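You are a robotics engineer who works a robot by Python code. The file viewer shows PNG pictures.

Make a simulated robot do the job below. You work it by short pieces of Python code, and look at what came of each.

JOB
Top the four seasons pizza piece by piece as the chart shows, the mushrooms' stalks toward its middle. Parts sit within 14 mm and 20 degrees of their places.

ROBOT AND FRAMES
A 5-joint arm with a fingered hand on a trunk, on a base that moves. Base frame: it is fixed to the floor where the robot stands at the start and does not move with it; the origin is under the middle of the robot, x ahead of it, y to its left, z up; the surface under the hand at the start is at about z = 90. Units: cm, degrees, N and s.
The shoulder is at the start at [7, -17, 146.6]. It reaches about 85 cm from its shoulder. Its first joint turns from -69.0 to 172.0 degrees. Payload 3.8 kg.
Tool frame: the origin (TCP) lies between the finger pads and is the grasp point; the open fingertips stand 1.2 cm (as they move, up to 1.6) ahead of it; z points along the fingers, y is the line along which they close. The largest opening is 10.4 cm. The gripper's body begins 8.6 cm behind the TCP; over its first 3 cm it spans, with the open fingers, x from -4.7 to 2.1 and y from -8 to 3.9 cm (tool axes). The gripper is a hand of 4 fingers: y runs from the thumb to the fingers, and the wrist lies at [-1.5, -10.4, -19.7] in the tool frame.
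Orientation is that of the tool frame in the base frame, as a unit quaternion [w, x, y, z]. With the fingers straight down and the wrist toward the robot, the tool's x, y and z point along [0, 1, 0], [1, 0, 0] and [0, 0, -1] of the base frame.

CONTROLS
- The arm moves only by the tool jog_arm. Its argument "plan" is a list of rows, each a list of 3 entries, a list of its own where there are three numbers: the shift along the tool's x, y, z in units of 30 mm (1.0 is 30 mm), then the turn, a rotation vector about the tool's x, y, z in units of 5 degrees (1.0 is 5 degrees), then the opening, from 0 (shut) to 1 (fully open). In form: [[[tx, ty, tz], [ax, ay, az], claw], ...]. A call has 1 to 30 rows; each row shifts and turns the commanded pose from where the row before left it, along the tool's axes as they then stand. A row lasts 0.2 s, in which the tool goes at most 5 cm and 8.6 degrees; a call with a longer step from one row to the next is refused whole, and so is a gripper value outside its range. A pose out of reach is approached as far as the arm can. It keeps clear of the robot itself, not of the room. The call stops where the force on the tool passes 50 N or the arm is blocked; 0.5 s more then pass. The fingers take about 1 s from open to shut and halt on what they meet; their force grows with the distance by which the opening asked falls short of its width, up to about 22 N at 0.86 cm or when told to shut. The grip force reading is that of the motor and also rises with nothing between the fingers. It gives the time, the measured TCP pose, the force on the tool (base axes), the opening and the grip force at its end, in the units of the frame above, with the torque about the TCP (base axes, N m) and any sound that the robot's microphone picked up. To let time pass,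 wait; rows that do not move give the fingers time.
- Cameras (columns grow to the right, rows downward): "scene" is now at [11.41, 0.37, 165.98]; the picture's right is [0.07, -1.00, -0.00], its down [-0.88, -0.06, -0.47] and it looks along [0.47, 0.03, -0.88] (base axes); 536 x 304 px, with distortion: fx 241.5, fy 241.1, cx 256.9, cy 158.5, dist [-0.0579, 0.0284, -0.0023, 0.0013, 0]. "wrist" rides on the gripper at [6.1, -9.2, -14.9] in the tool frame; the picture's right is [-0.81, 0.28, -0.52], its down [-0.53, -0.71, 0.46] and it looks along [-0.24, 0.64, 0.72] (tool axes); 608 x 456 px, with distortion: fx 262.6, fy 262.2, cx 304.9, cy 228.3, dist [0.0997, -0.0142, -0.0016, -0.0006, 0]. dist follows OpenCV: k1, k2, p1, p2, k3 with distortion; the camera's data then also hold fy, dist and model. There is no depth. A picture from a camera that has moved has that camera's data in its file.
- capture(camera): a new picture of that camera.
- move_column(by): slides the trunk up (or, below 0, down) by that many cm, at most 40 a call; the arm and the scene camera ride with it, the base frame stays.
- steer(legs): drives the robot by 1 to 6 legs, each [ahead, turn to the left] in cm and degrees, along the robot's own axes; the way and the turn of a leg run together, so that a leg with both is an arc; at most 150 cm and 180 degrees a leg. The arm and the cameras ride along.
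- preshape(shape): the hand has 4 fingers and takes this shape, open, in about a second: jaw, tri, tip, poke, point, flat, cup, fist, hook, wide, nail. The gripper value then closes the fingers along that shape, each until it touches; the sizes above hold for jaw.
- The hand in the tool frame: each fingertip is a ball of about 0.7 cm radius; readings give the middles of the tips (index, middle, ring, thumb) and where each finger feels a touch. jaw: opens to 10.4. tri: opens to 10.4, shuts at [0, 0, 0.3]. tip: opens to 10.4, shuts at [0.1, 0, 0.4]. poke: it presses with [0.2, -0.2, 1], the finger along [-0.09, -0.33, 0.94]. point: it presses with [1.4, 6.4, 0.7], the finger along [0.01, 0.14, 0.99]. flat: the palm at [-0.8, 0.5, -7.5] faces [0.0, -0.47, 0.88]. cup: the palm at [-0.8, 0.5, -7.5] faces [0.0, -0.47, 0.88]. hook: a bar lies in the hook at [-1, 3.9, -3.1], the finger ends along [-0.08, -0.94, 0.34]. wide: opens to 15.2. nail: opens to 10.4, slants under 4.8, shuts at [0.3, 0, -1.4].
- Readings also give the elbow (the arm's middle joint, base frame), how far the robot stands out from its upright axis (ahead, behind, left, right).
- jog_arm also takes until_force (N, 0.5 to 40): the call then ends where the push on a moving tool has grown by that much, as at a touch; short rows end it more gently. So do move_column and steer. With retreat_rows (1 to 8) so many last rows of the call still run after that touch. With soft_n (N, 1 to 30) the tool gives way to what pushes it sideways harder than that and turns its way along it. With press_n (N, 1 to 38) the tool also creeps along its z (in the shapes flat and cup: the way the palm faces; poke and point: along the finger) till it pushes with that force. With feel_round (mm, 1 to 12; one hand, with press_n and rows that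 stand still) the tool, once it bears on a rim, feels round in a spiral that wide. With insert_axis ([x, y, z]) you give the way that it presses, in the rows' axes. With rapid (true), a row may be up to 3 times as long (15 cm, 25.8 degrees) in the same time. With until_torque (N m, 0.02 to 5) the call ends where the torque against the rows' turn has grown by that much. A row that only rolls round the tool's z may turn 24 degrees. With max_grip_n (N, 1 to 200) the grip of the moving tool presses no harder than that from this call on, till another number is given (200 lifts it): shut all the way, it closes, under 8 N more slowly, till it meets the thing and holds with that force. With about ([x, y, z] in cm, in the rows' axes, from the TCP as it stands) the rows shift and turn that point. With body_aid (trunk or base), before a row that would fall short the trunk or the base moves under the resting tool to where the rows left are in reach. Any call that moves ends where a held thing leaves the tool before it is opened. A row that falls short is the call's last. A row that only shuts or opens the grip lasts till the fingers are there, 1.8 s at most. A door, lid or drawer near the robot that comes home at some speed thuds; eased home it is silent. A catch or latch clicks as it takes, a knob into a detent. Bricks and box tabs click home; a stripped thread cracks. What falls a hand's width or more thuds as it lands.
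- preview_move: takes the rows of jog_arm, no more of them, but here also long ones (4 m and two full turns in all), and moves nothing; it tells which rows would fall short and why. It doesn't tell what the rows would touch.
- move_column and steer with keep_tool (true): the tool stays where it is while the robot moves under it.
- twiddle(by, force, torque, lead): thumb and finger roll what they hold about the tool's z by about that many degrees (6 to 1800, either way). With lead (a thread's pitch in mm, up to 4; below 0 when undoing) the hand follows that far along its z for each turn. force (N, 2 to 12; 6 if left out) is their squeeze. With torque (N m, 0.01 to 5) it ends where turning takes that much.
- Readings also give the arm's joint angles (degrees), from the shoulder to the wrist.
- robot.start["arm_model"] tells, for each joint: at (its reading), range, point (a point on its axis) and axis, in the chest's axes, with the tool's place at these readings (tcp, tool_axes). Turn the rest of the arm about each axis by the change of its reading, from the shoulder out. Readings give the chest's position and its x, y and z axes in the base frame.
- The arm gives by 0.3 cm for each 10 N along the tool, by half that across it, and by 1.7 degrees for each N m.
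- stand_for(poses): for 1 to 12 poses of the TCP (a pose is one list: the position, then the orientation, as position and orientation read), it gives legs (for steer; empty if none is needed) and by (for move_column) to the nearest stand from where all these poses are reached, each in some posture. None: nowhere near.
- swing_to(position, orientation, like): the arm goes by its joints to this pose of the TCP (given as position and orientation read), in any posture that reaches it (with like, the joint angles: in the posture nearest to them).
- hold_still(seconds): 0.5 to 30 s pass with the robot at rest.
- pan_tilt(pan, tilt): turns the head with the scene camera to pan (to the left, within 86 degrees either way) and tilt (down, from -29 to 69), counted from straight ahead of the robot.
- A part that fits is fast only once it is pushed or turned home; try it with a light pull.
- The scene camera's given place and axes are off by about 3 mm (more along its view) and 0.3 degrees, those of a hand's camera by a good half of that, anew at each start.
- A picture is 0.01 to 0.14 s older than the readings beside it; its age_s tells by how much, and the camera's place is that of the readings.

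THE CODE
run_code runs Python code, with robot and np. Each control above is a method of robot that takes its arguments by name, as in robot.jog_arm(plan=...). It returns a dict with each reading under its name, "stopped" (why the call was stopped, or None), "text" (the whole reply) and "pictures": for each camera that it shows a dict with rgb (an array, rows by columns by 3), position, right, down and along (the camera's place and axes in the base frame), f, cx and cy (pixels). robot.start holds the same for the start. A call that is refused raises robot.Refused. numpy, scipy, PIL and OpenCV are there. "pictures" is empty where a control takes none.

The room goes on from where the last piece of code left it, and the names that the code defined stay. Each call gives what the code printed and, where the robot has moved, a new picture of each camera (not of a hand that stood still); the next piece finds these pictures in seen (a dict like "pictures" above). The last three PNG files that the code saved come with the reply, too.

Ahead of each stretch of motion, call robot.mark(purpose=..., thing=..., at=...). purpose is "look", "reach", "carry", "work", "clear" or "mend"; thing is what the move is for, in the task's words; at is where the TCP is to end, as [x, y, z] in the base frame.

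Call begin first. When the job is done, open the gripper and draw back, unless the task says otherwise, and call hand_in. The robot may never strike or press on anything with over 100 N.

Request:
begin()

```text
The code runs in /workdir/runs/start0.
t: 0.0
position: [53.17, -49.61, 115.33]
orientation: [0.0, 0.707, 0.707, 0.0]
contact_force: [-0.3, 1.1, 0.6]
moment: [0.0, 0.0, -0.01]
grip_width: 10.34
grasp_force: 0.1
shape: jaw
fingertips: [[0.66, 5.76, 0.26], [-1.14, 5.85, 0.37], [-2.82, 5.99, 0.01], [0.0, -5.95, 0.16]]
joint angles: [-53.0, 122.2, 0.0, 83.0, 0.0, 7.0, 122.2]
elbow: [23.41, -45.64, 155.06]
trunk travel left (down, up): [-91.9, 2.1]
robot x, y, heading: [-0.18, 0.07, -0.2]
stands out: [60.7, 27.2, 30.9, 56.3]
chest position: [0.01, 0.0, 146.67]
chest axes: [[1.0, 0.0, -0.0001], [0.0, 1.0, 0.0003], [0.0001, -0.0003, 1.0]]
head pan, tilt: [3.8, 62.1]
at 0 s; pictures: scene, wrist
```

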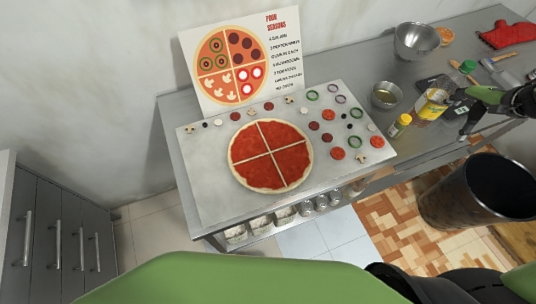

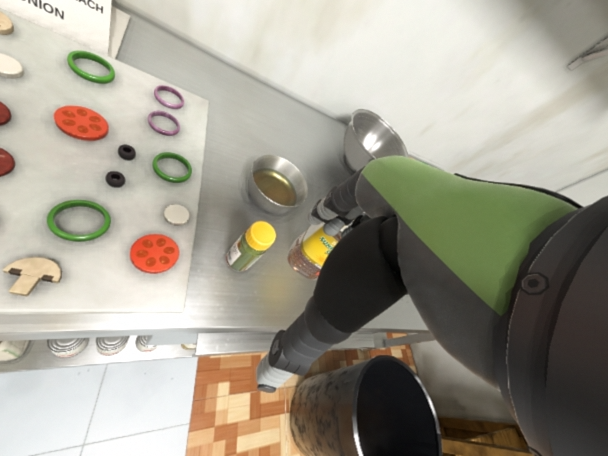

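```python
import cv2, numpy as np
from PIL import Image
print(robot.start.keys())
for k,v in robot.start.items():
    if k not in('pictures','text'): print(k,v)
for c,p in robot.start['pictures'].items():
    print(c,{k:v for k,v in p.items() if k!='rgb'}, p['rgb'].shape)
S=robot.start['pictures']['scene']
im=Image.fromarray(S['rgb'])
im.crop((160,0,410,230)).resize((1500,1380),Image.LANCZOS).save('s0.png')
im.crop((170,0,320,120)).resize((1500,1200),Image.BICUBIC).save('s1.png')
Image.fromarray(robot.start['pictures']['wrist']['rgb']).resize((1216,912),Image.LANCZOS).save('w0.png')
```

```text
dict_keys(['stopped', 'text', 't', 'position', 'orientation', 'contact_force', 'moment', 'grip_width', 'grasp_force', 'shape', 'fingertips', 'joint angles', 'elbow', 'trunk travel left (down, up)', 'robot x, y, heading', 'stands out', 'chest position', 'chest axes', 'head pan, tilt', 'pictures', 'arm_model'])
stopped None
t 0.0
position [53.17, -49.61, 115.33]
orientation [0.0, 0.707, 0.707, 0.0]
contact_force [-0.3, 1.1, 0.6]
moment [0.0, 0.0, -0.01]
grip_width 10.34
grasp_force 0.1
shape jaw
fingertips [[0.66, 5.76, 0.26], [-1.14, 5.85, 0.37], [-2.82, 5.99, 0.01], [0.0, -5.95, 0.16]]
joint angles [-53.0, 122.2, 0.0, 83.0, 0.0, 7.0, 122.2]
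elbow [23.41, -45.64, 155.06]
trunk travel left (down, up) [-91.9, 2.1]
robot x, y, heading [-0.18, 0.07, -0.2]
stands out [60.7, 27.2, 30.9, 56.3]
chest position [0.01, 0.0, 146.67]
chest axes [[1.0, 0.0, -0.0001], [0.0, 1.0, 0.0003], [0.0001, -0.0003, 1.0]]
head pan, tilt [3.8, 62.1]
arm_model {'at': [-53.0, 122.16, 0.0, 82.96, 0.0, 7.04, 122.16], 'range': [[-66.0, 170.0], [-23.0, 147.0], [0.0, 0.0], [2.0, 144.0], [0.0, 0.0], [-115.0, 115.0], [-172.0, 172.0]], 'point': [[6.99, -10.0, 0.01], [6.99, -16.92, 0.01], [11.32, -25.54, 3.28], [23.21, -45.66, 8.53], [30.13, -49.09, 2.93], [42.65, -51.1, -11.59], [45.96, -51.1, -15.98]], 'axis': [[0.0, -1.0, 0.0003], [-0.6019, 0.0002, 0.7986], [0.0, 0.0, 0.0], [0.676, 0.5324, 0.5094], [0.0, 0.0, 0.0], [0.676, 0.5324, 0.5094], [0.6019, -0.0003, -0.7986]], 'slides': [False, False, False, False, False, False, False], 'tcp': [53.1, -49.6, -31.31], 'tool_axes': [[0.0, 1.0, -0.0004], [1.0, 0.0, 0.0001], [0.0001, -0.0004, -1.0]]}
scene {'position': array([ 11.41,   0.37, 165.98]), 'right': array([ 6.620e-02, -9.978e-01, -3.000e-04]), 'down': array([-0.882 , -0.0583, -0.4677]), 'along': array([ 0.4666,  0.0312, -0.8839]), 'f': 241.5, 'cx': 256.9, 'cy': 158.5, 'fy': 241.1, 'dist': array([-0.0579,  0.0284, -0.0023,  0.0013,  0.    ]), 'model': 'radial', 'age_s': 0.053} (304, 536, 3)
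wrist {'position': array([ 43.92, -43.48, 130.19]), 'right': array([ 0.2764, -0.8108,  0.516 ]), 'down': array([-0.7129, -0.533 , -0.4558]), 'along': array([ 0.6446, -0.2418, -0.7253]), 'f': 262.6, 'cx': 304.9, 'cy': 228.3, 'fy': 262.2, 'dist': array([ 0.0997, -0.0142, -0.0016, -0.0006,  0.    ]), 'model': 'radial', 'age_s': 0.049} (456, 608, 3)
at 0 s; pictures: s0.png, s1.png, w0.png
```

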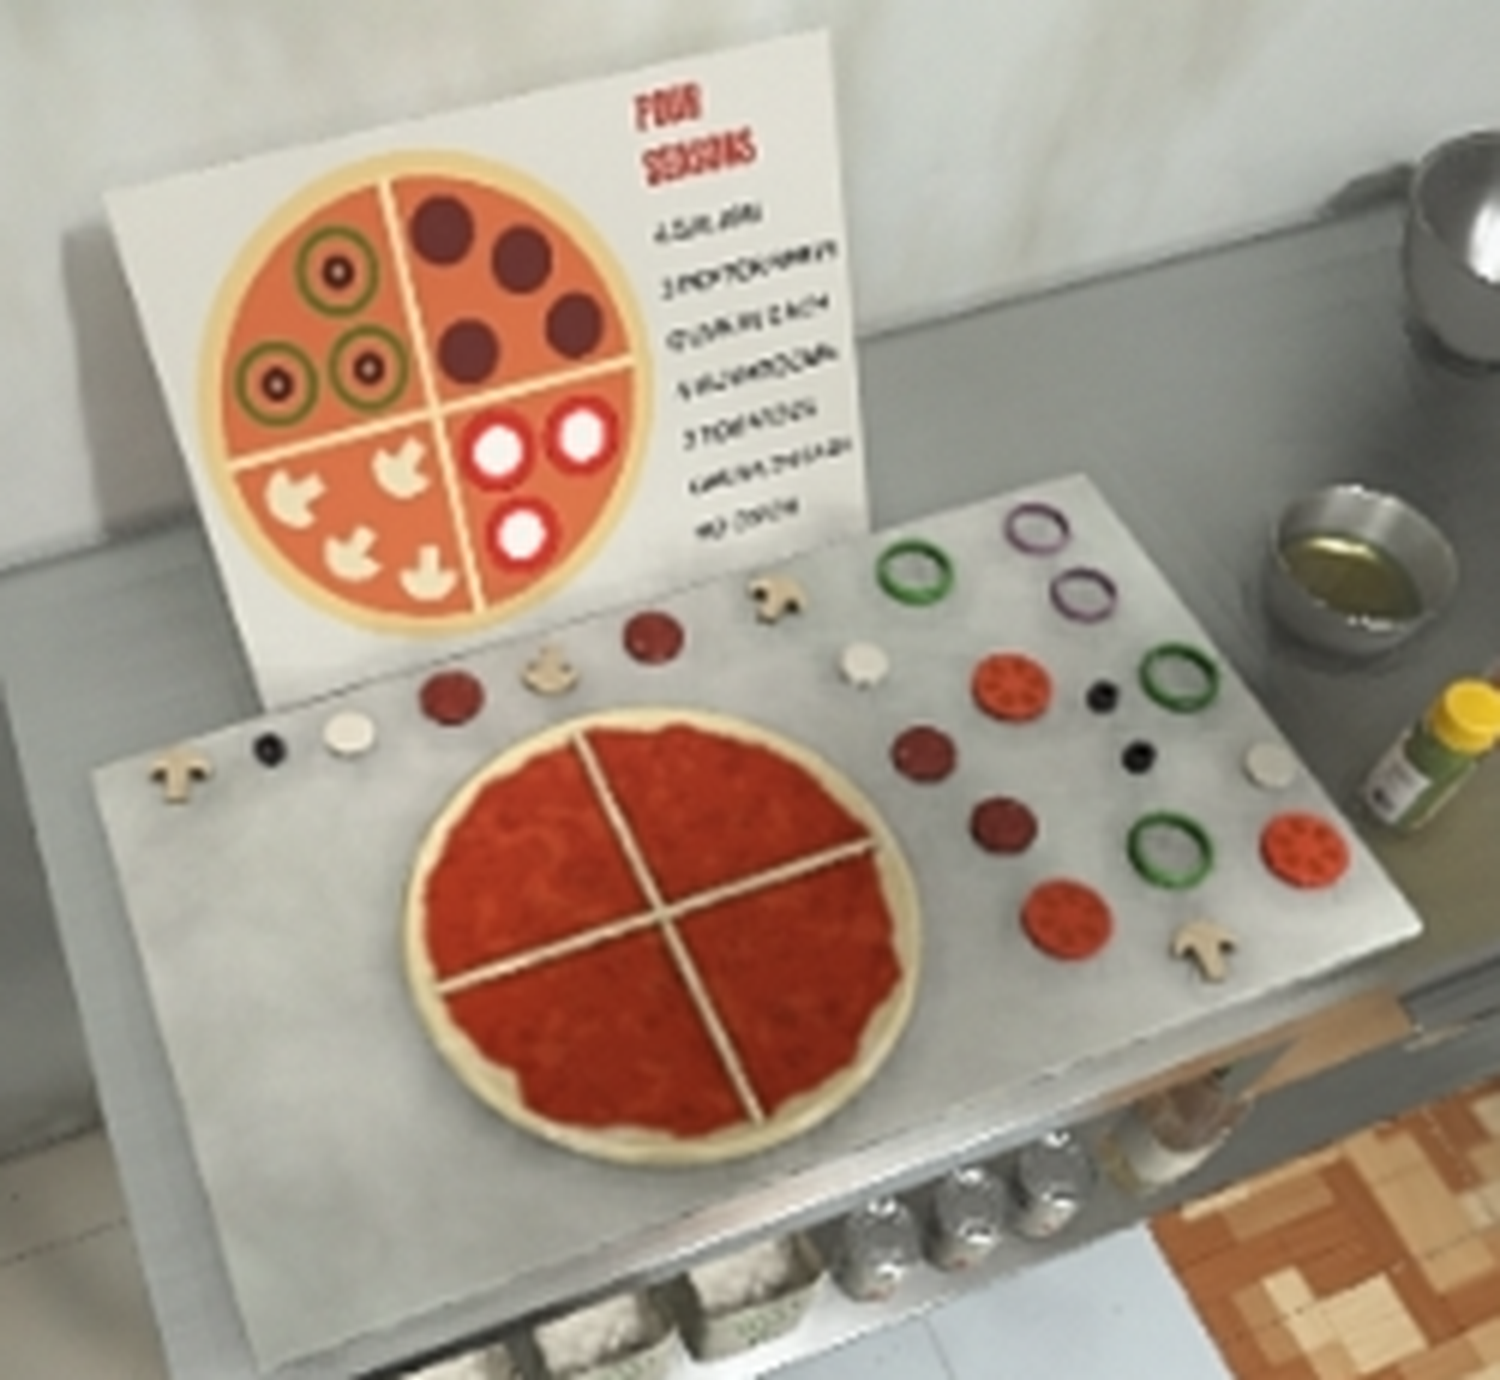

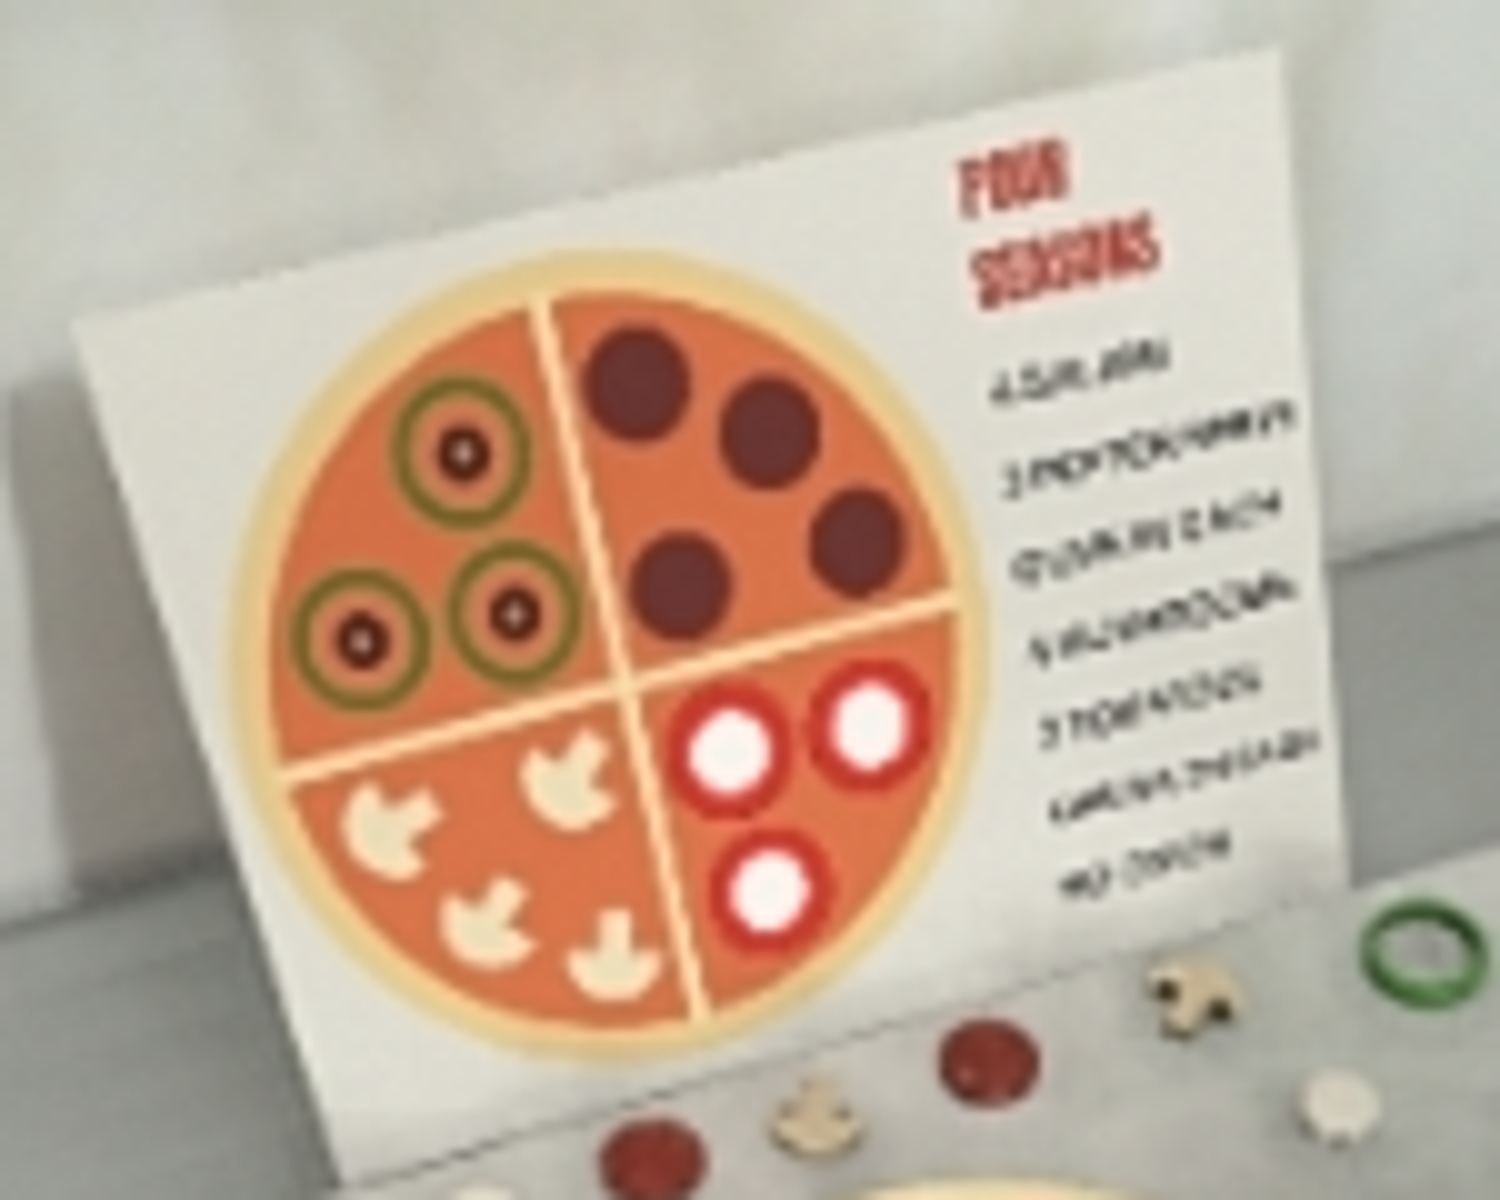

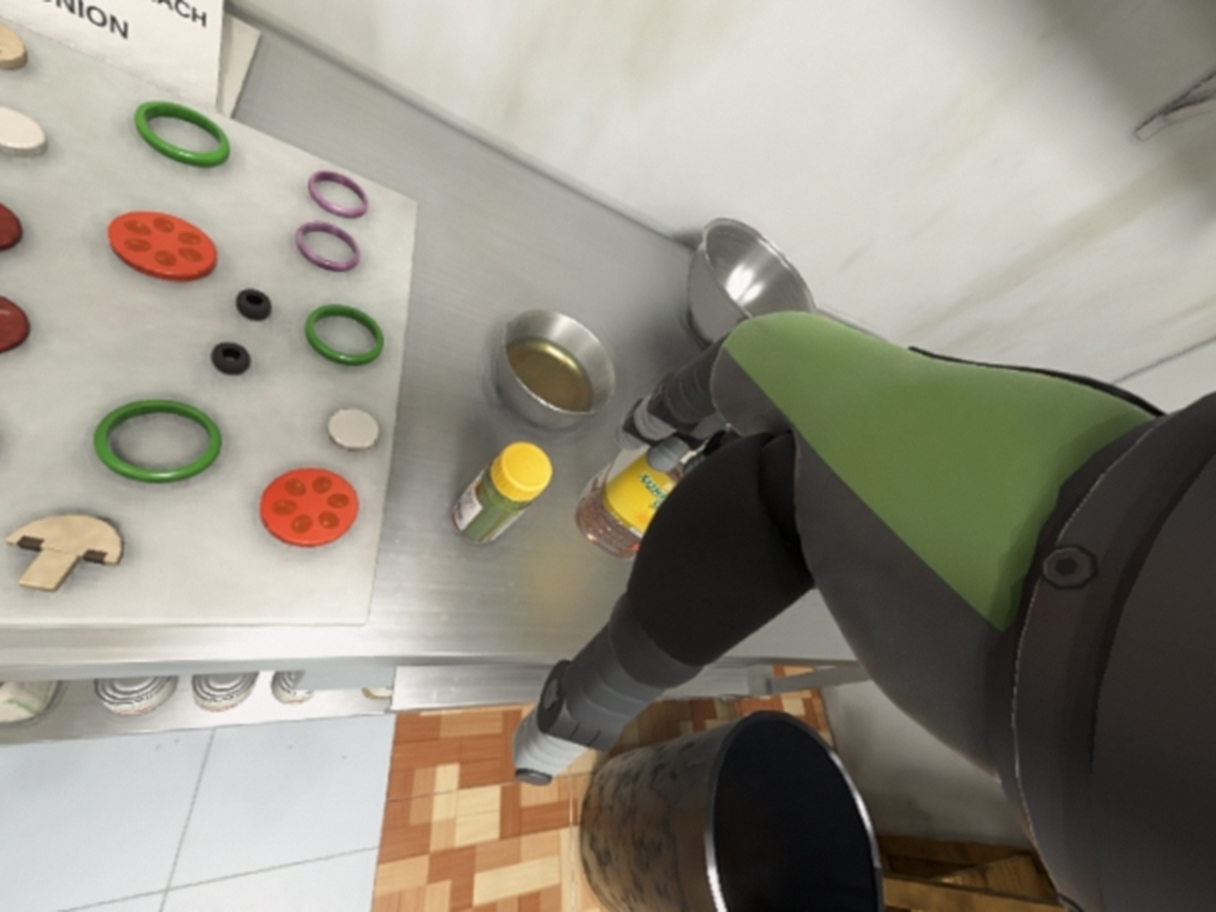

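```python
from scipy.spatial.transform import Rotation as Rot
from scipy.optimize import least_squares
np.set_printoptions(precision=2,suppress=True,linewidth=160)
def Kof(p): return np.array([[p['f'],0,p['cx']],[0,p['fy'],p['cy']],[0,0,1.]])
def Rof(p):
    R=np.array([p['right'],p['down'],p['along']],float)
    u,s,vt=np.linalg.svd(R); return u@vt
def proj(p,X):
    X=np.asarray(X,float).reshape(-1,3)
    c=(X-p['position'])@Rof(p).T
    x=c[:,0]/c[:,2];y=c[:,1]/c[:,2];k1,k2,p1,p2,k3=p['dist']
    r2=x*x+y*y; f=1+k1*r2+k2*r2*r2+k3*r2**3
    xd=x*f+2*p1*x*y+p2*(r2+2*x*x); yd=y*f+p1*(r2+2*y*y)+2*p2*x*y
    uv=np.stack([p['f']*xd+p['cx'],p['fy']*yd+p['cy']],1)
    uv[(c[:,2]<=0.5)|(r2>3.2)]=-1e4
    return uv
def undist(p,uv):
    uv=np.asarray(uv,float).reshape(-1,1,2)
    return cv2.undistortPointsIter(uv,Kof(p),np.array(p['dist'],float),None,None,(3,50,1e-9)).reshape(-1,2)
def ray(p,uv):
    n=undist(p,uv); d=np.c_[n,np.ones(len(n))]@Rof(p)
    return d/np.linalg.norm(d,axis=1)[:,None]
def onz(p,uv,z):
    d=ray(p,uv); t=(z-p['position'][2])/d[:,2]
    return p['position']+d*t[:,None]
def tri(obs):
    A=np.zeros((3,3));b=np.zeros(3)
    for p,uv in obs:
        d=ray(p,uv)[0];M=np.eye(3)-np.outer(d,d);A+=M;b+=M@p['position']
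    X=np.linalg.solve(A,b)
    return X,[np.linalg.norm(proj(p,X)[0]-uv) for p,uv in obs]
def ortho(p,z,x0,x1,y0,y1,ppc=20,grid=5,interp=cv2.INTER_CUBIC):
    xs=x1-(np.arange(int((x1-x0)*ppc))+.5)/ppc; ys=y1-(np.arange(int((y1-y0)*ppc))+.5)/ppc
    X,Y=np.meshgrid(xs,ys,indexing='ij')
    uv=proj(p,np.stack([X.ravel(),Y.ravel(),np.full(X.size,z)],1)).reshape(X.shape+(2,)).astype(np.float32)
    im=cv2.remap(p['rgb'],uv[...,0],uv[...,1],interp)
    if grid:
        im=im.copy()
        for x in np.arange(np.ceil(x0/grid)*grid,x1,grid):
            r=int((x1-x)*ppc); cv2.line(im,(0,r),(12,r),(0,0,255),1); cv2.putText(im,'%g'%x,(14,r+4),0,.45,(0,0,255),1)
            for y in np.arange(np.ceil(y0/grid)*grid,y1,grid):
                cv2.drawMarker(im,(int((y1-y)*ppc),r),(0,0,255),cv2.MARKER_CROSS,6,1)
        for y in np.arange(np.ceil(y0/grid)*grid,y1,grid):
            c=int((y1-y)*ppc); cv2.putText(im,'%g'%y,(c-10,14),0,.45,(0,0,255),1)
    return im
def save(im,n): Image.fromarray(im).save(n)
S0=robot.start['pictures']['scene'];W0=robot.start['pictures']['wrist']
def s0(u,v): return np.array([160+(u+.5)/6-.5,(v+.5)/6-.5])
def w0(u,v): return np.array([(u+.5)/2-.5,(v+.5)/2-.5])
pairs={'cornerFR':((1083,473),(417,202)),'cornerNR':((1421,928),(367,622)),'tomA':((1012,685),(162,244)),'tomB':((1304,849),(309,506)),'ol1':((1102,696),(253,303)),'ol2':((1138,757),(230,357)),'ringA':((915,572),(182,133)),'ringB':((1179,677),(344,334)),'ringC':((1170,850),(158,440)),'chC':((1269,764),(353,428)),'on1':((1037,528),(337,194)),'on2':((1084,594),(327,246))}
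for k,(a,b) in pairs.items():
    print(k,*tri([(S0,s0(*a)),(W0,w0(*b))]))
save(ortho(S0,92,25,80,-45,30,18),'o0.png')
save(ortho(W0,92,25,80,-45,30,18),'o1.png')
```

```text
cornerFR [ 88.12 -28.53  95.12] [np.float64(0.4550993846412378), np.float64(0.9475830856157492)]
cornerNR [ 53.8  -44.74  94.49] [np.float64(0.23039447194160445), np.float64(0.6846710903625519)]
tomA [ 68.59 -21.96  95.94] [np.float64(0.004926279963243973), np.float64(0.014085941311581234)]
tomB [ 57.96 -38.18  95.64] [np.float64(0.22977409028901125), np.float64(0.6771254215568553)]
ol1 [ 68.39 -27.5   95.74] [np.float64(0.19225360970553992), np.float64(0.5194436583235711)]
ol2 [ 63.97 -29.19  95.7 ] [np.float64(0.1950621532501473), np.float64(0.5596610354458901)]
ringA [ 77.59 -16.47  95.86] [np.float64(0.38791315703910567), np.float64(1.0218187549034714)]
ringB [ 70.31 -32.5   95.62] [np.float64(0.19709206885095742), np.float64(0.4927024031956394)]
ringC [ 57.4  -30.29  95.71] [np.float64(0.041834344048274574), np.float64(0.13603423424615954)]
chC [ 64.02 -37.09  95.58] [np.float64(0.02065520174912061), np.float64(0.05491524283147699)]
on1 [ 82.1  -24.71  95.71] [np.float64(0.25897397801487687), np.float64(0.594850248942564)]
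on2 [ 76.66 -27.26  95.63] [np.float64(0.2524783927126853), np.float64(0.6052317996281823)]
at 0 s; pictures: o0.png, o1.png
```

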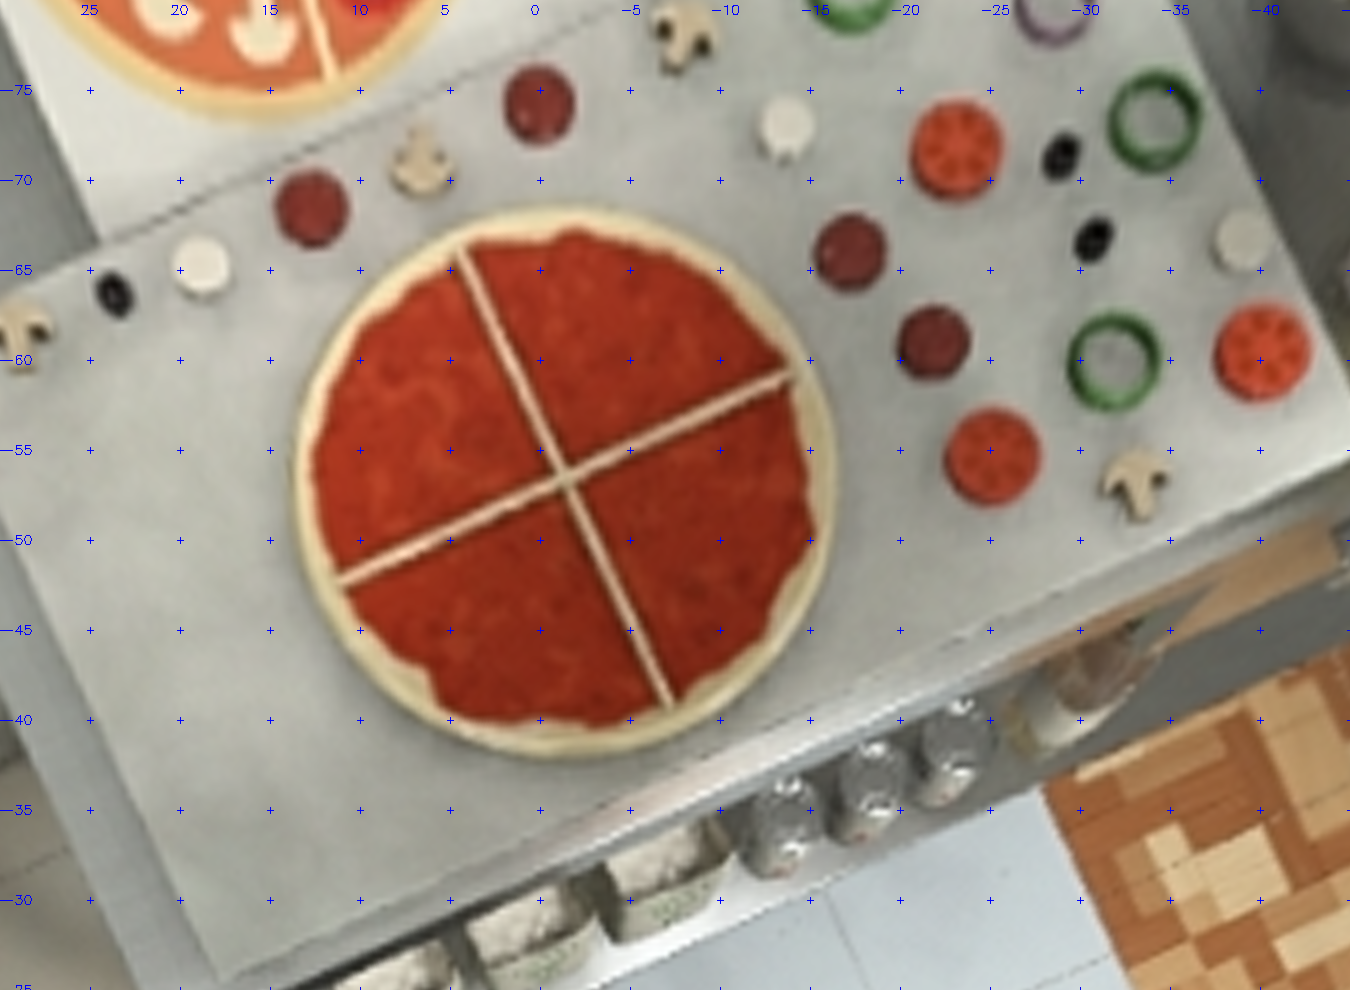

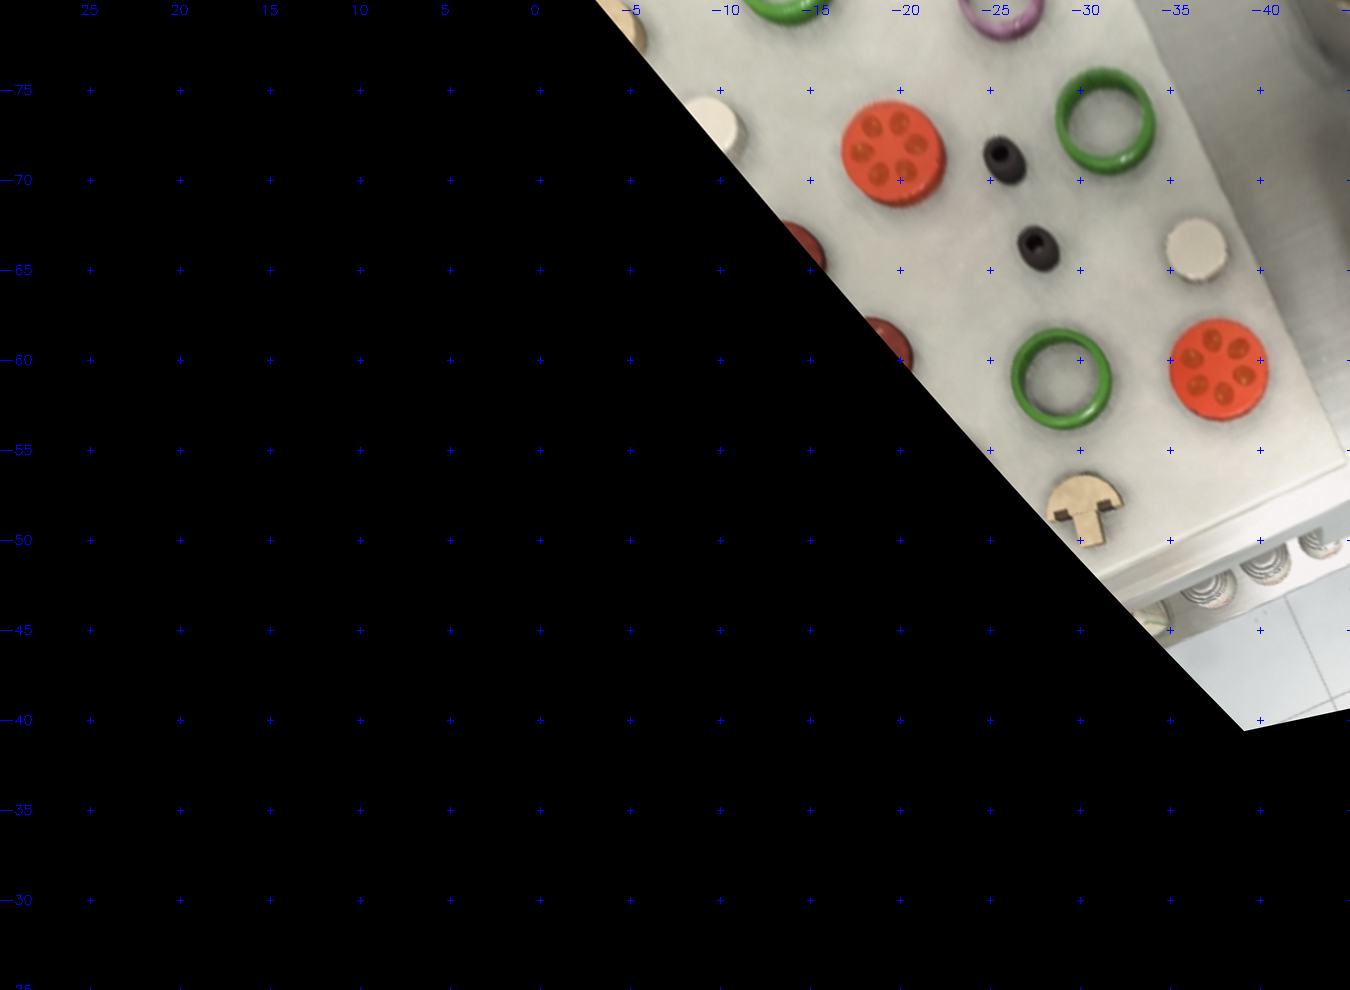

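```python
caps=[robot.capture(camera='scene') for i in range(6)]
print(caps[0].keys())
Sa=dict(caps[0]['pictures']['scene']); Sa['rgb']=np.mean([c['pictures']['scene']['rgb'] for c in caps],0).round().astype(np.uint8)
print(Sa['position'],Sa['along'],[np.abs(c['pictures']['scene']['rgb'].astype(int)-Sa['rgb']).mean() for c in caps])
save(ortho(Sa,95.6,22,95,-50,35,17),'o0.png')
def s1(u,v): return np.array([170+(u+.5)/10-.5,(v+.5)/10-.5])
# chart homography from cross ends
src=undist(Sa,[s1(540,297),s1(957,601),s1(703,1022),s1(280,779),s1(626,687)])
dst=np.array([[0,1],[1,0],[0,-1],[-1,0],[0,0]],float)
Hc,_=cv2.findHomography(dst,src)
def chartview(p,H,ext=(-1.4,2.3,-1.4,1.4),s=400):
    us=ext[0]+(np.arange(int((ext[1]-ext[0])*s))+.5)/s; vs=ext[3]-(np.arange(int((ext[3]-ext[2])*s))+.5)/s
    U,V=np.meshgrid(us,vs); q=np.stack([U.ravel(),V.ravel(),np.ones(U.size)],1)@H.T
    q=q/q[:,2:]; X=p['position']+ (q*50)@Rof(p)
    uv=proj(p,X).reshape(U.shape+(2,)).astype(np.float32)
    return cv2.remap(p['rgb'],uv[...,0],uv[...,1],cv2.INTER_CUBIC)
cv_=chartview(Sa,Hc); save(cv_,'chart.png')
```

```text
dict_keys(['stopped', 'text', 'taken', 'pictures'])
[ 11.41   0.37 165.98] [ 0.47  0.03 -0.88] [np.float64(0.5095370188531029), np.float64(0.5092710788164441), np.float64(0.5105537280701754), np.float64(0.5104678089814088), np.float64(0.509510424849437), np.float64(0.5090787837130138)]
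at 0 s; pictures: o0.png, chart.png
```

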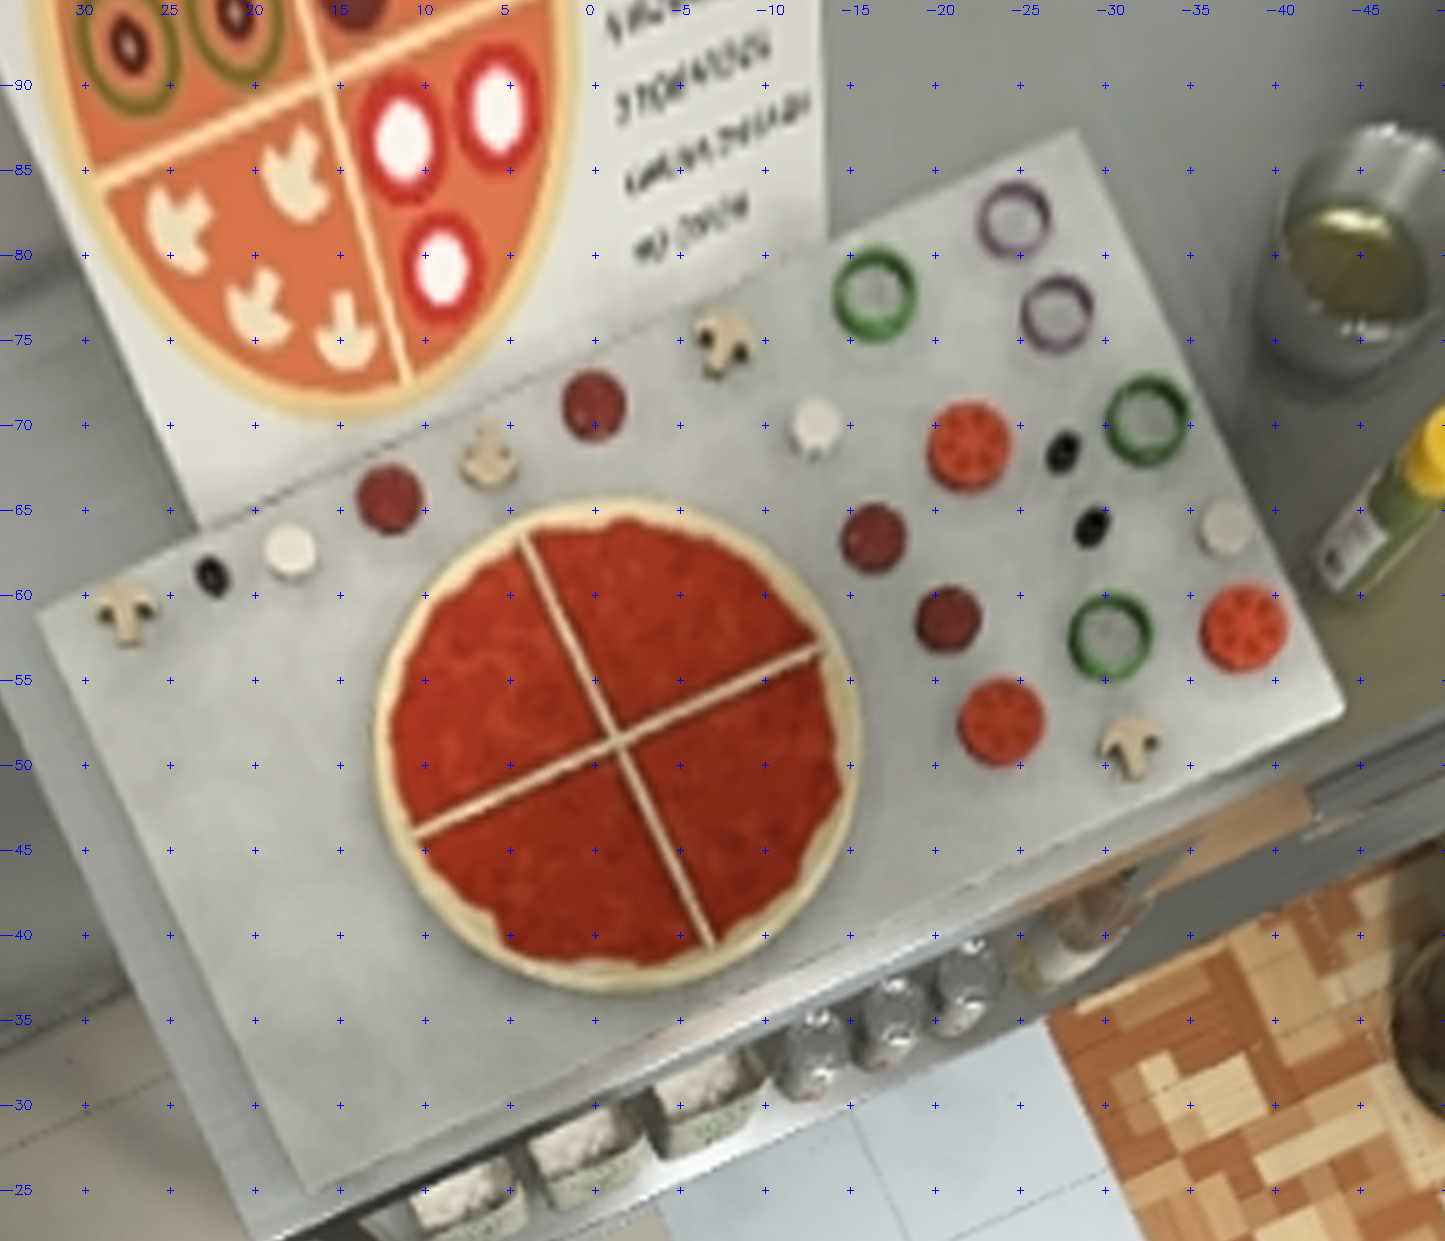

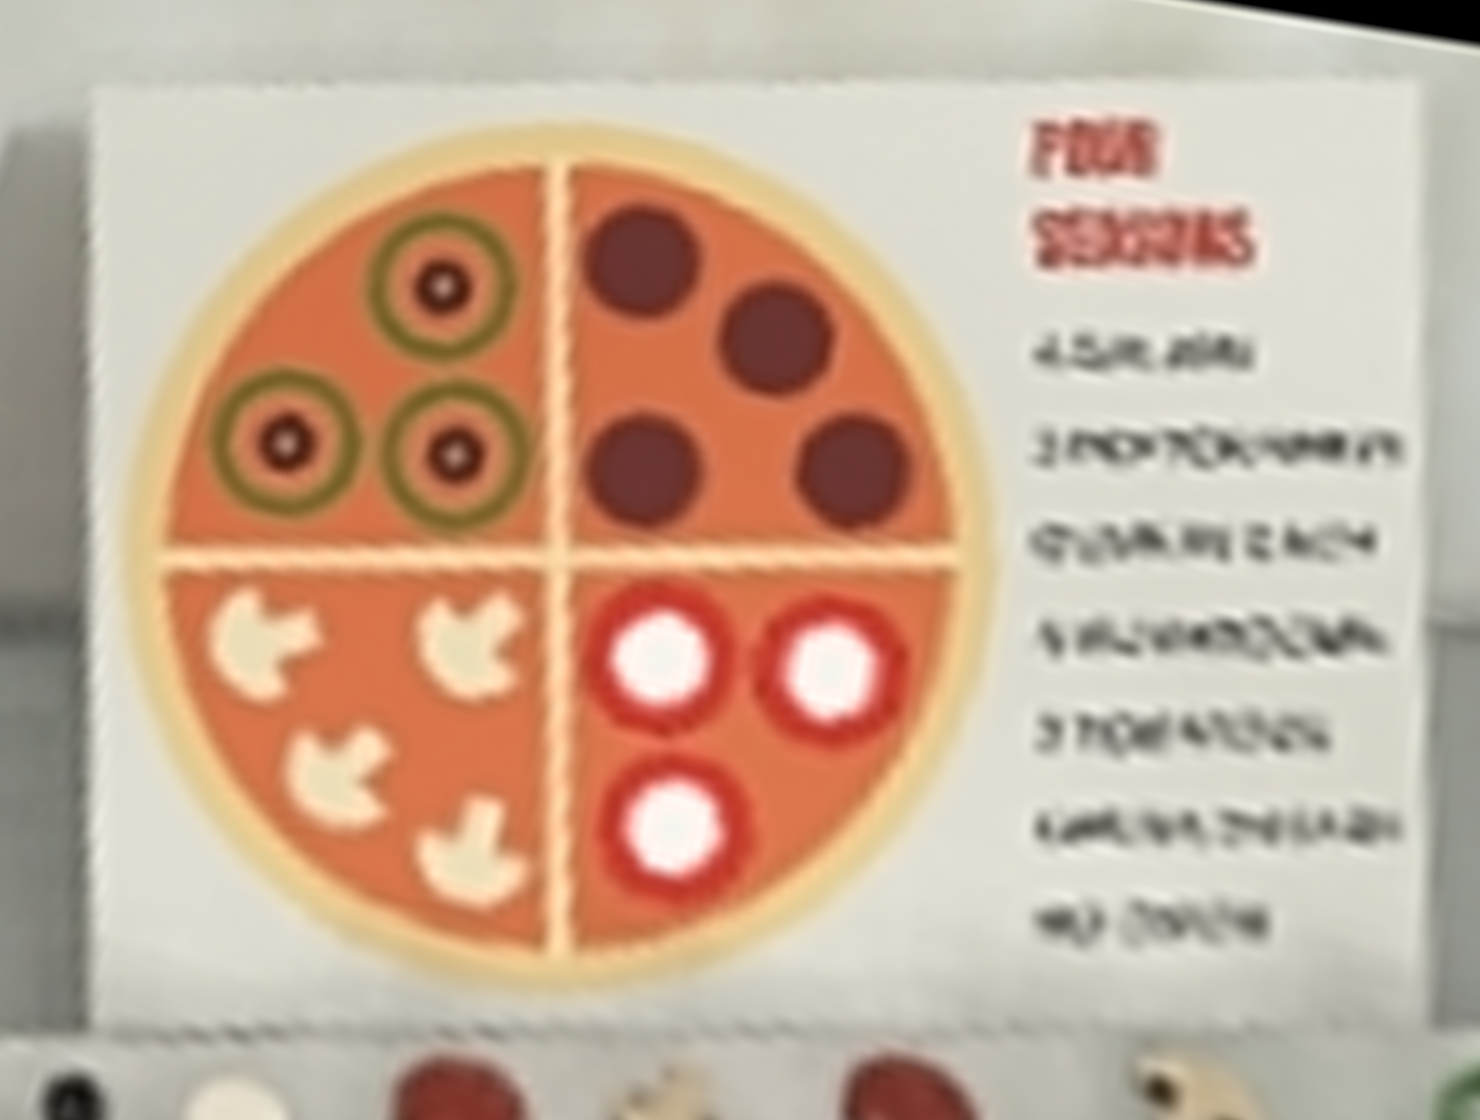

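```python
AM=robot.start['arm_model']
JI=[0,1,3,5,6]
q0=np.array(AM['at'])[JI]; PT=np.array(AM['point'])[JI]; AX=np.array(AM['axis'])[JI]; AX/=np.linalg.norm(AX,axis=1)[:,None]
RG=np.array(AM['range'])[JI]
T0=np.array(AM['tcp']); R0=np.array(AM['tool_axes']).T
u,s,vt=np.linalg.svd(R0);R0=u@vt
def rod(a,t):
    K=np.array([[0,-a[2],a[1]],[a[2],0,-a[0]],[-a[1],a[0],0]]); return np.eye(3)+np.sin(t)*K+(1-np.cos(t))*K@K
def fk(q,full=False):
    R=np.eye(3);t=np.zeros(3);pts=[];axs=[]
    for i in range(5):
        pts.append(R@PT[i]+t);axs.append(R@AX[i])
        Ri=rod(AX[i],np.radians(q[i]-q0[i])); t=R@(PT[i]-Ri@PT[i])+t; R=R@Ri
    if full: return R@T0+t,R@R0,np.array(pts),np.array(axs)
    return R@T0+t,R@R0
def Rdown(yaw):
    c,s=np.cos(np.radians(yaw)),np.sin(np.radians(yaw))
    return np.array([[-s,c,0],[c,s,0],[0,0,-1.]]).T
def ik6(p,R,qi,hi,iters=60):
    # p,R in robot frame (origin on floor under chest); unknown 5 joints + chest height
    q=np.array(qi,float);h=hi
    for it in range(iters):
        t,Rr,pts,axs=fk(q,True)
        e=np.r_[p-(t+[0,0,h]),30*Rot.from_matrix(R@Rr.T).as_rotvec()]
        if np.linalg.norm(e)<1e-3: break
        J=np.zeros((6,6))
        for i in range(5): J[:3,i]=np.cross(axs[i],t-pts[i]);J[3:,i]=30*axs[i]
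        J[2,5]=30
        d=np.linalg.solve(J.T@J+0.05*np.eye(6),J.T@e)
        m=np.abs(d).max()
        if m>.3:d*=.3/m
        q=np.clip(q+np.degrees(d[:5]),RG[:,0],RG[:,1]);h=np.clip(h+30*d[5],55,148.7)
    return q,h,np.linalg.norm(e)
rng=np.random.default_rng(0)
def iks(p,R,n=14):
    out=[]
    for i in range(n):
        qi=q0 if i==0 else rng.uniform(RG[:,0],RG[:,1])
        q,h,e=ik6(np.array(p,float),R,qi,rng.uniform(110,148) if i else 140,40)
        if e<0.05 and not any(np.abs(q-o[0]).max()<2 for o in out): out.append((q,h))
    return out
print(fk(q0))
import time;t=time.time()
for P in [(51,-1,96),(58,-30,96),(68,6,96),(59,27,96)]:
    print(P)
    for yaw in range(-120,181,20):
        so=iks(P,Rdown(yaw),8)
        if so: print('  ',yaw,[(q.round().astype(int).tolist(),round(h,1)) for q,h in so])
print(time.time()-t)
```

```text
(array([ 53.1 , -49.6 , -31.31]), array([[ 0.,  1.,  0.],
       [ 1.,  0., -0.],
       [-0.,  0., -1.]]))
(51, -1, 96)
(58, -30, 96)
   20 [([-36, 147, 98, 14, 133], np.float64(111.7))]
(68, 6, 96)
(59, 27, 96)
20.753427982330322
at 0 s; pictures: none, as the robot has not moved
```

```python
import matplotlib
print(matplotlib.__version__)
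```

```text
Traceback (most recent call last):
  File "code5", line 2, in <module>
    import matplotlib
ModuleNotFoundError: No module named 'matplotlib'
at 0 s; pictures: none, as the robot has not moved
```

```python
def quat(R):
    x,y,z,w=Rot.from_matrix(R).as_quat(); return [float(w),float(x),float(y),float(z)]
def Rq(q): return Rot.from_quat([q[1],q[2],q[3],q[0]]).as_matrix()
for P in [(51,-1,96),(58,-30,96),(68,6,96),(59,27,96)]:
    for yaw in (-60,-30,0,30,60,90,120):
        r=robot.stand_for(poses=[list(map(float,P))+quat(Rdown(yaw))])
        print(P,yaw,r['text'])
```

```text
(51, -1, 96) -60 legs: [[0.0, -71.6], [-23.72, 0.0], [0.0, 101.6]]
by: 0.0
(51, -1, 96) -30 legs: [[0.0, -45.0], [-10.61, 0.0], [0.0, 75.0]]
by: -20.0
(51, -1, 96) 0 legs: [[0.0, -63.4], [-16.77, 0.0], [0.0, 63.4]]
by: -10.0
(51, -1, 96) 30 legs: [[0.0, 45.0], [-10.61, 0.0], [0.0, -30.0]]
by: -30.0
(51, -1, 96) 60 legs: [[-7.5, 0.0], [0.0, 60.0]]
by: 0.0
(51, -1, 96) 90 legs: [[0.0, 60.0]]
by: 0.0
(51, -1, 96) 120 legs: [[0.0, -63.4], [16.77, 0.0], [0.0, 123.4]]
by: -10.0
(58, -30, 96) -60 legs: [[0.0, 15.0]]
by: -20.0
(58, -30, 96) -30 legs: []
by: -20.0
(58, -30, 96) 0 legs: [[0.0, -63.4], [16.77, 0.0], [0.0, 63.4]]
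by: 0.0
(58, -30, 96) 30 legs: [[0.0, -63.4], [16.77, 0.0], [0.0, 78.4]]
by: -20.0
(58, -30, 96) 60 legs: [[0.0, 63.4], [-16.77, 0.0], [0.0, -33.4]]
by: -20.0
(58, -30, 96) 90 legs: [[0.0, -63.4], [16.77, 0.0], [0.0, 78.4]]
by: -50.0
(58, -30, 96) 120 legs: [[0.0, -71.6], [23.72, 0.0], [0.0, 101.6]]
by: -60.0
(68, 6, 96) -60 legs: [[0.0, 66.8], [57.12, 0.0], [0.0, -66.8]]
by: 0.0
(68, 6, 96) -30 legs: [[0.0, 58.0], [70.75, 0.0], [0.0, -88.0]]
by: -20.0
(68, 6, 96) 0 legs: [[0.0, -63.4], [16.77, 0.0], [0.0, 123.4]]
by: -10.0
(68, 6, 96) 30 legs: [[0.0, -90.0], [15.0, 0.0], [0.0, 120.0]]
by: -30.0
(68, 6, 96) 60 legs: [[0.0, -71.6], [23.72, 0.0], [0.0, 131.6]]
by: -20.0
(68, 6, 96) 90 legs: None
by: None
(68, 6, 96) 120 legs: None
by: None
(59, 27, 96) -60 legs: None
by: None
(59, 27, 96) -30 legs: [[0.0, 58.0], [70.75, 0.0], [0.0, -73.0]]
by: 0.0
(59, 27, 96) 0 legs: [[0.0, -90.0], [-37.5, 0.0], [0.0, 105.0]]
by: 0.0
(59, 27, 96) 30 legs: [[0.0, -63.4], [-16.77, 0.0], [0.0, 78.4]]
by: -30.0
(59, 27, 96) 60 legs: [[0.0, 80.5], [45.62, 0.0], [0.0, -65.5]]
by: -20.0
(59, 27, 96) 90 legs: [[0.0, -90.0], [-37.5, 0.0], [0.0, 120.0]]
by: -20.0
(59, 27, 96) 120 legs: None
by: None
at 0 s; pictures: scene, wrist
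```

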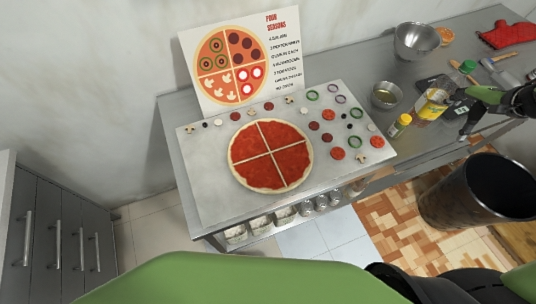

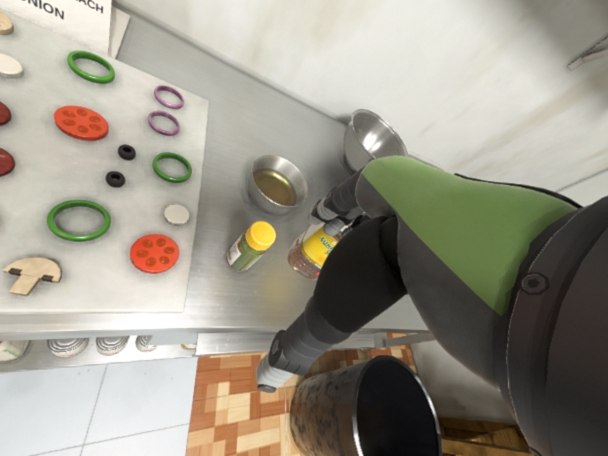

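```python
print(AX@AX.T)
# joint frames: R = Rot(a1,d1)Rot(a2,d2)Rot(a4,d4+d6)Rot(a7,d7) R0 ; a7=-a2, a4 perp a2
e1=AX[1]; e2=AX[2]-e1*(AX[2]@e1); e2/=np.linalg.norm(e2); e3=np.cross(e1,e2); B=np.array([e1,e2,e3]).T
def wrap(a): return (a+180)%360-180
def orient_sols(R,q1):
    M=B.T@rod(AX[0],np.radians(q1-q0[0])).T@R@R0.T@B   # = Rx(d2)Ry(d46)Rx(-d7)
    b=np.arccos(np.clip(M[0,0],-1,1)); out=[]
    for s in (1,-1):
        a=np.arctan2(s*M[1,0],-s*M[2,0]); c=np.arctan2(s*M[0,1],s*M[0,2])
        out.append((wrap(q0[1]+np.degrees(a)), q0[2]+q0[3]+s*np.degrees(b), wrap(q0[4]-np.degrees(c))))
    return out
def fkv(Q):
    n=len(Q);R=np.tile(np.eye(3),(n,1,1));t=np.zeros((n,3));pts=[]
    for i in range(5):
        pts.append(R@PT[i]+t)
        Ri=Rot.from_rotvec(np.radians(Q[:,i]-q0[i])[:,None]*AX[i]).as_matrix()
        t=np.einsum('nij,nj->ni',R,PT[i]-Ri@PT[i])+t;R=R@Ri
    return R@T0+t,R@R0,np.array(pts)
def cloud(R,step=0.5):
    Q=[]
    for q1 in np.r_[np.arange(-66,170,step),np.arange(-56,-50,.03),np.arange(124,130,.03)]:
        for q2,q46,q7 in orient_sols(R,q1):
            if RG[1,0]<=q2<=RG[1,1] and abs(q7)<=172:
                q4=np.arange(2,144.1,2); q6=wrap(q46-q4); m=np.abs(q6)<=115
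                if m.any(): Q.append(np.c_[np.full(m.sum(),q1),np.full(m.sum(),q2),q4[m],q6[m],np.full(m.sum(),q7)])
    if not Q: return np.zeros((0,5)),np.zeros((0,3))
    Q=np.vstack(Q);t,Rr,_=fkv(Q)
    assert np.abs(Rr-R).max()<.01,np.abs(Rr-R).max()
    return Q,t
tiles=[]
for yaw in [-120,-90,-60,-45,-30,-20,-10,-4,4,10,20,30,45,60,75,90,120,150]:
    Q,t=cloud(Rdown(yaw)); h=96-t[:,2]
    im=np.full((300,390,3),255,np.uint8)
    for g in range(-20,101,10): cv2.line(im,(0,int((90-g)*3)),(390,int((90-g)*3)),(220,220,220) if g else (0,0,0))
    for g in range(-90,41,10): cv2.line(im,(int((40-g)*3),0),(int((40-g)*3),300),(220,220,220) if g else (0,0,0))
    col=cv2.applyColorMap(np.clip((h-90)/60*255,0,255).astype(np.uint8).reshape(-1,1),cv2.COLORMAP_JET)[:,0,::-1] if len(h) else []
    for i in np.argsort(h):
        if h[i]<165: cv2.circle(im,(int((40-t[i,1])*3),int((90-t[i,0])*3)),1,tuple(int(x) for x in col[i]) if h[i]<148.7 else (160,160,160),-1)
    cv2.putText(im,str(yaw),(5,20),0,.7,(0,0,0),2); cv2.rectangle(im,(0,0),(389,299),(0,0,0))
    tiles.append(im)
save(np.vstack([np.hstack(tiles[i:i+3]) for i in range(0,9,3)]),'ws1.png')
save(np.vstack([np.hstack(tiles[i:i+3]) for i in range(9,18,3)]),'ws2.png')
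```

```text
[[ 1.    0.   -0.53 -0.53  0.  ]
 [ 0.    1.    0.    0.   -1.  ]
 [-0.53  0.    1.    1.   -0.  ]
 [-0.53  0.    1.    1.   -0.  ]
 [ 0.   -1.   -0.   -0.    1.  ]]
at 0 s; pictures: ws1.png, ws2.png
```

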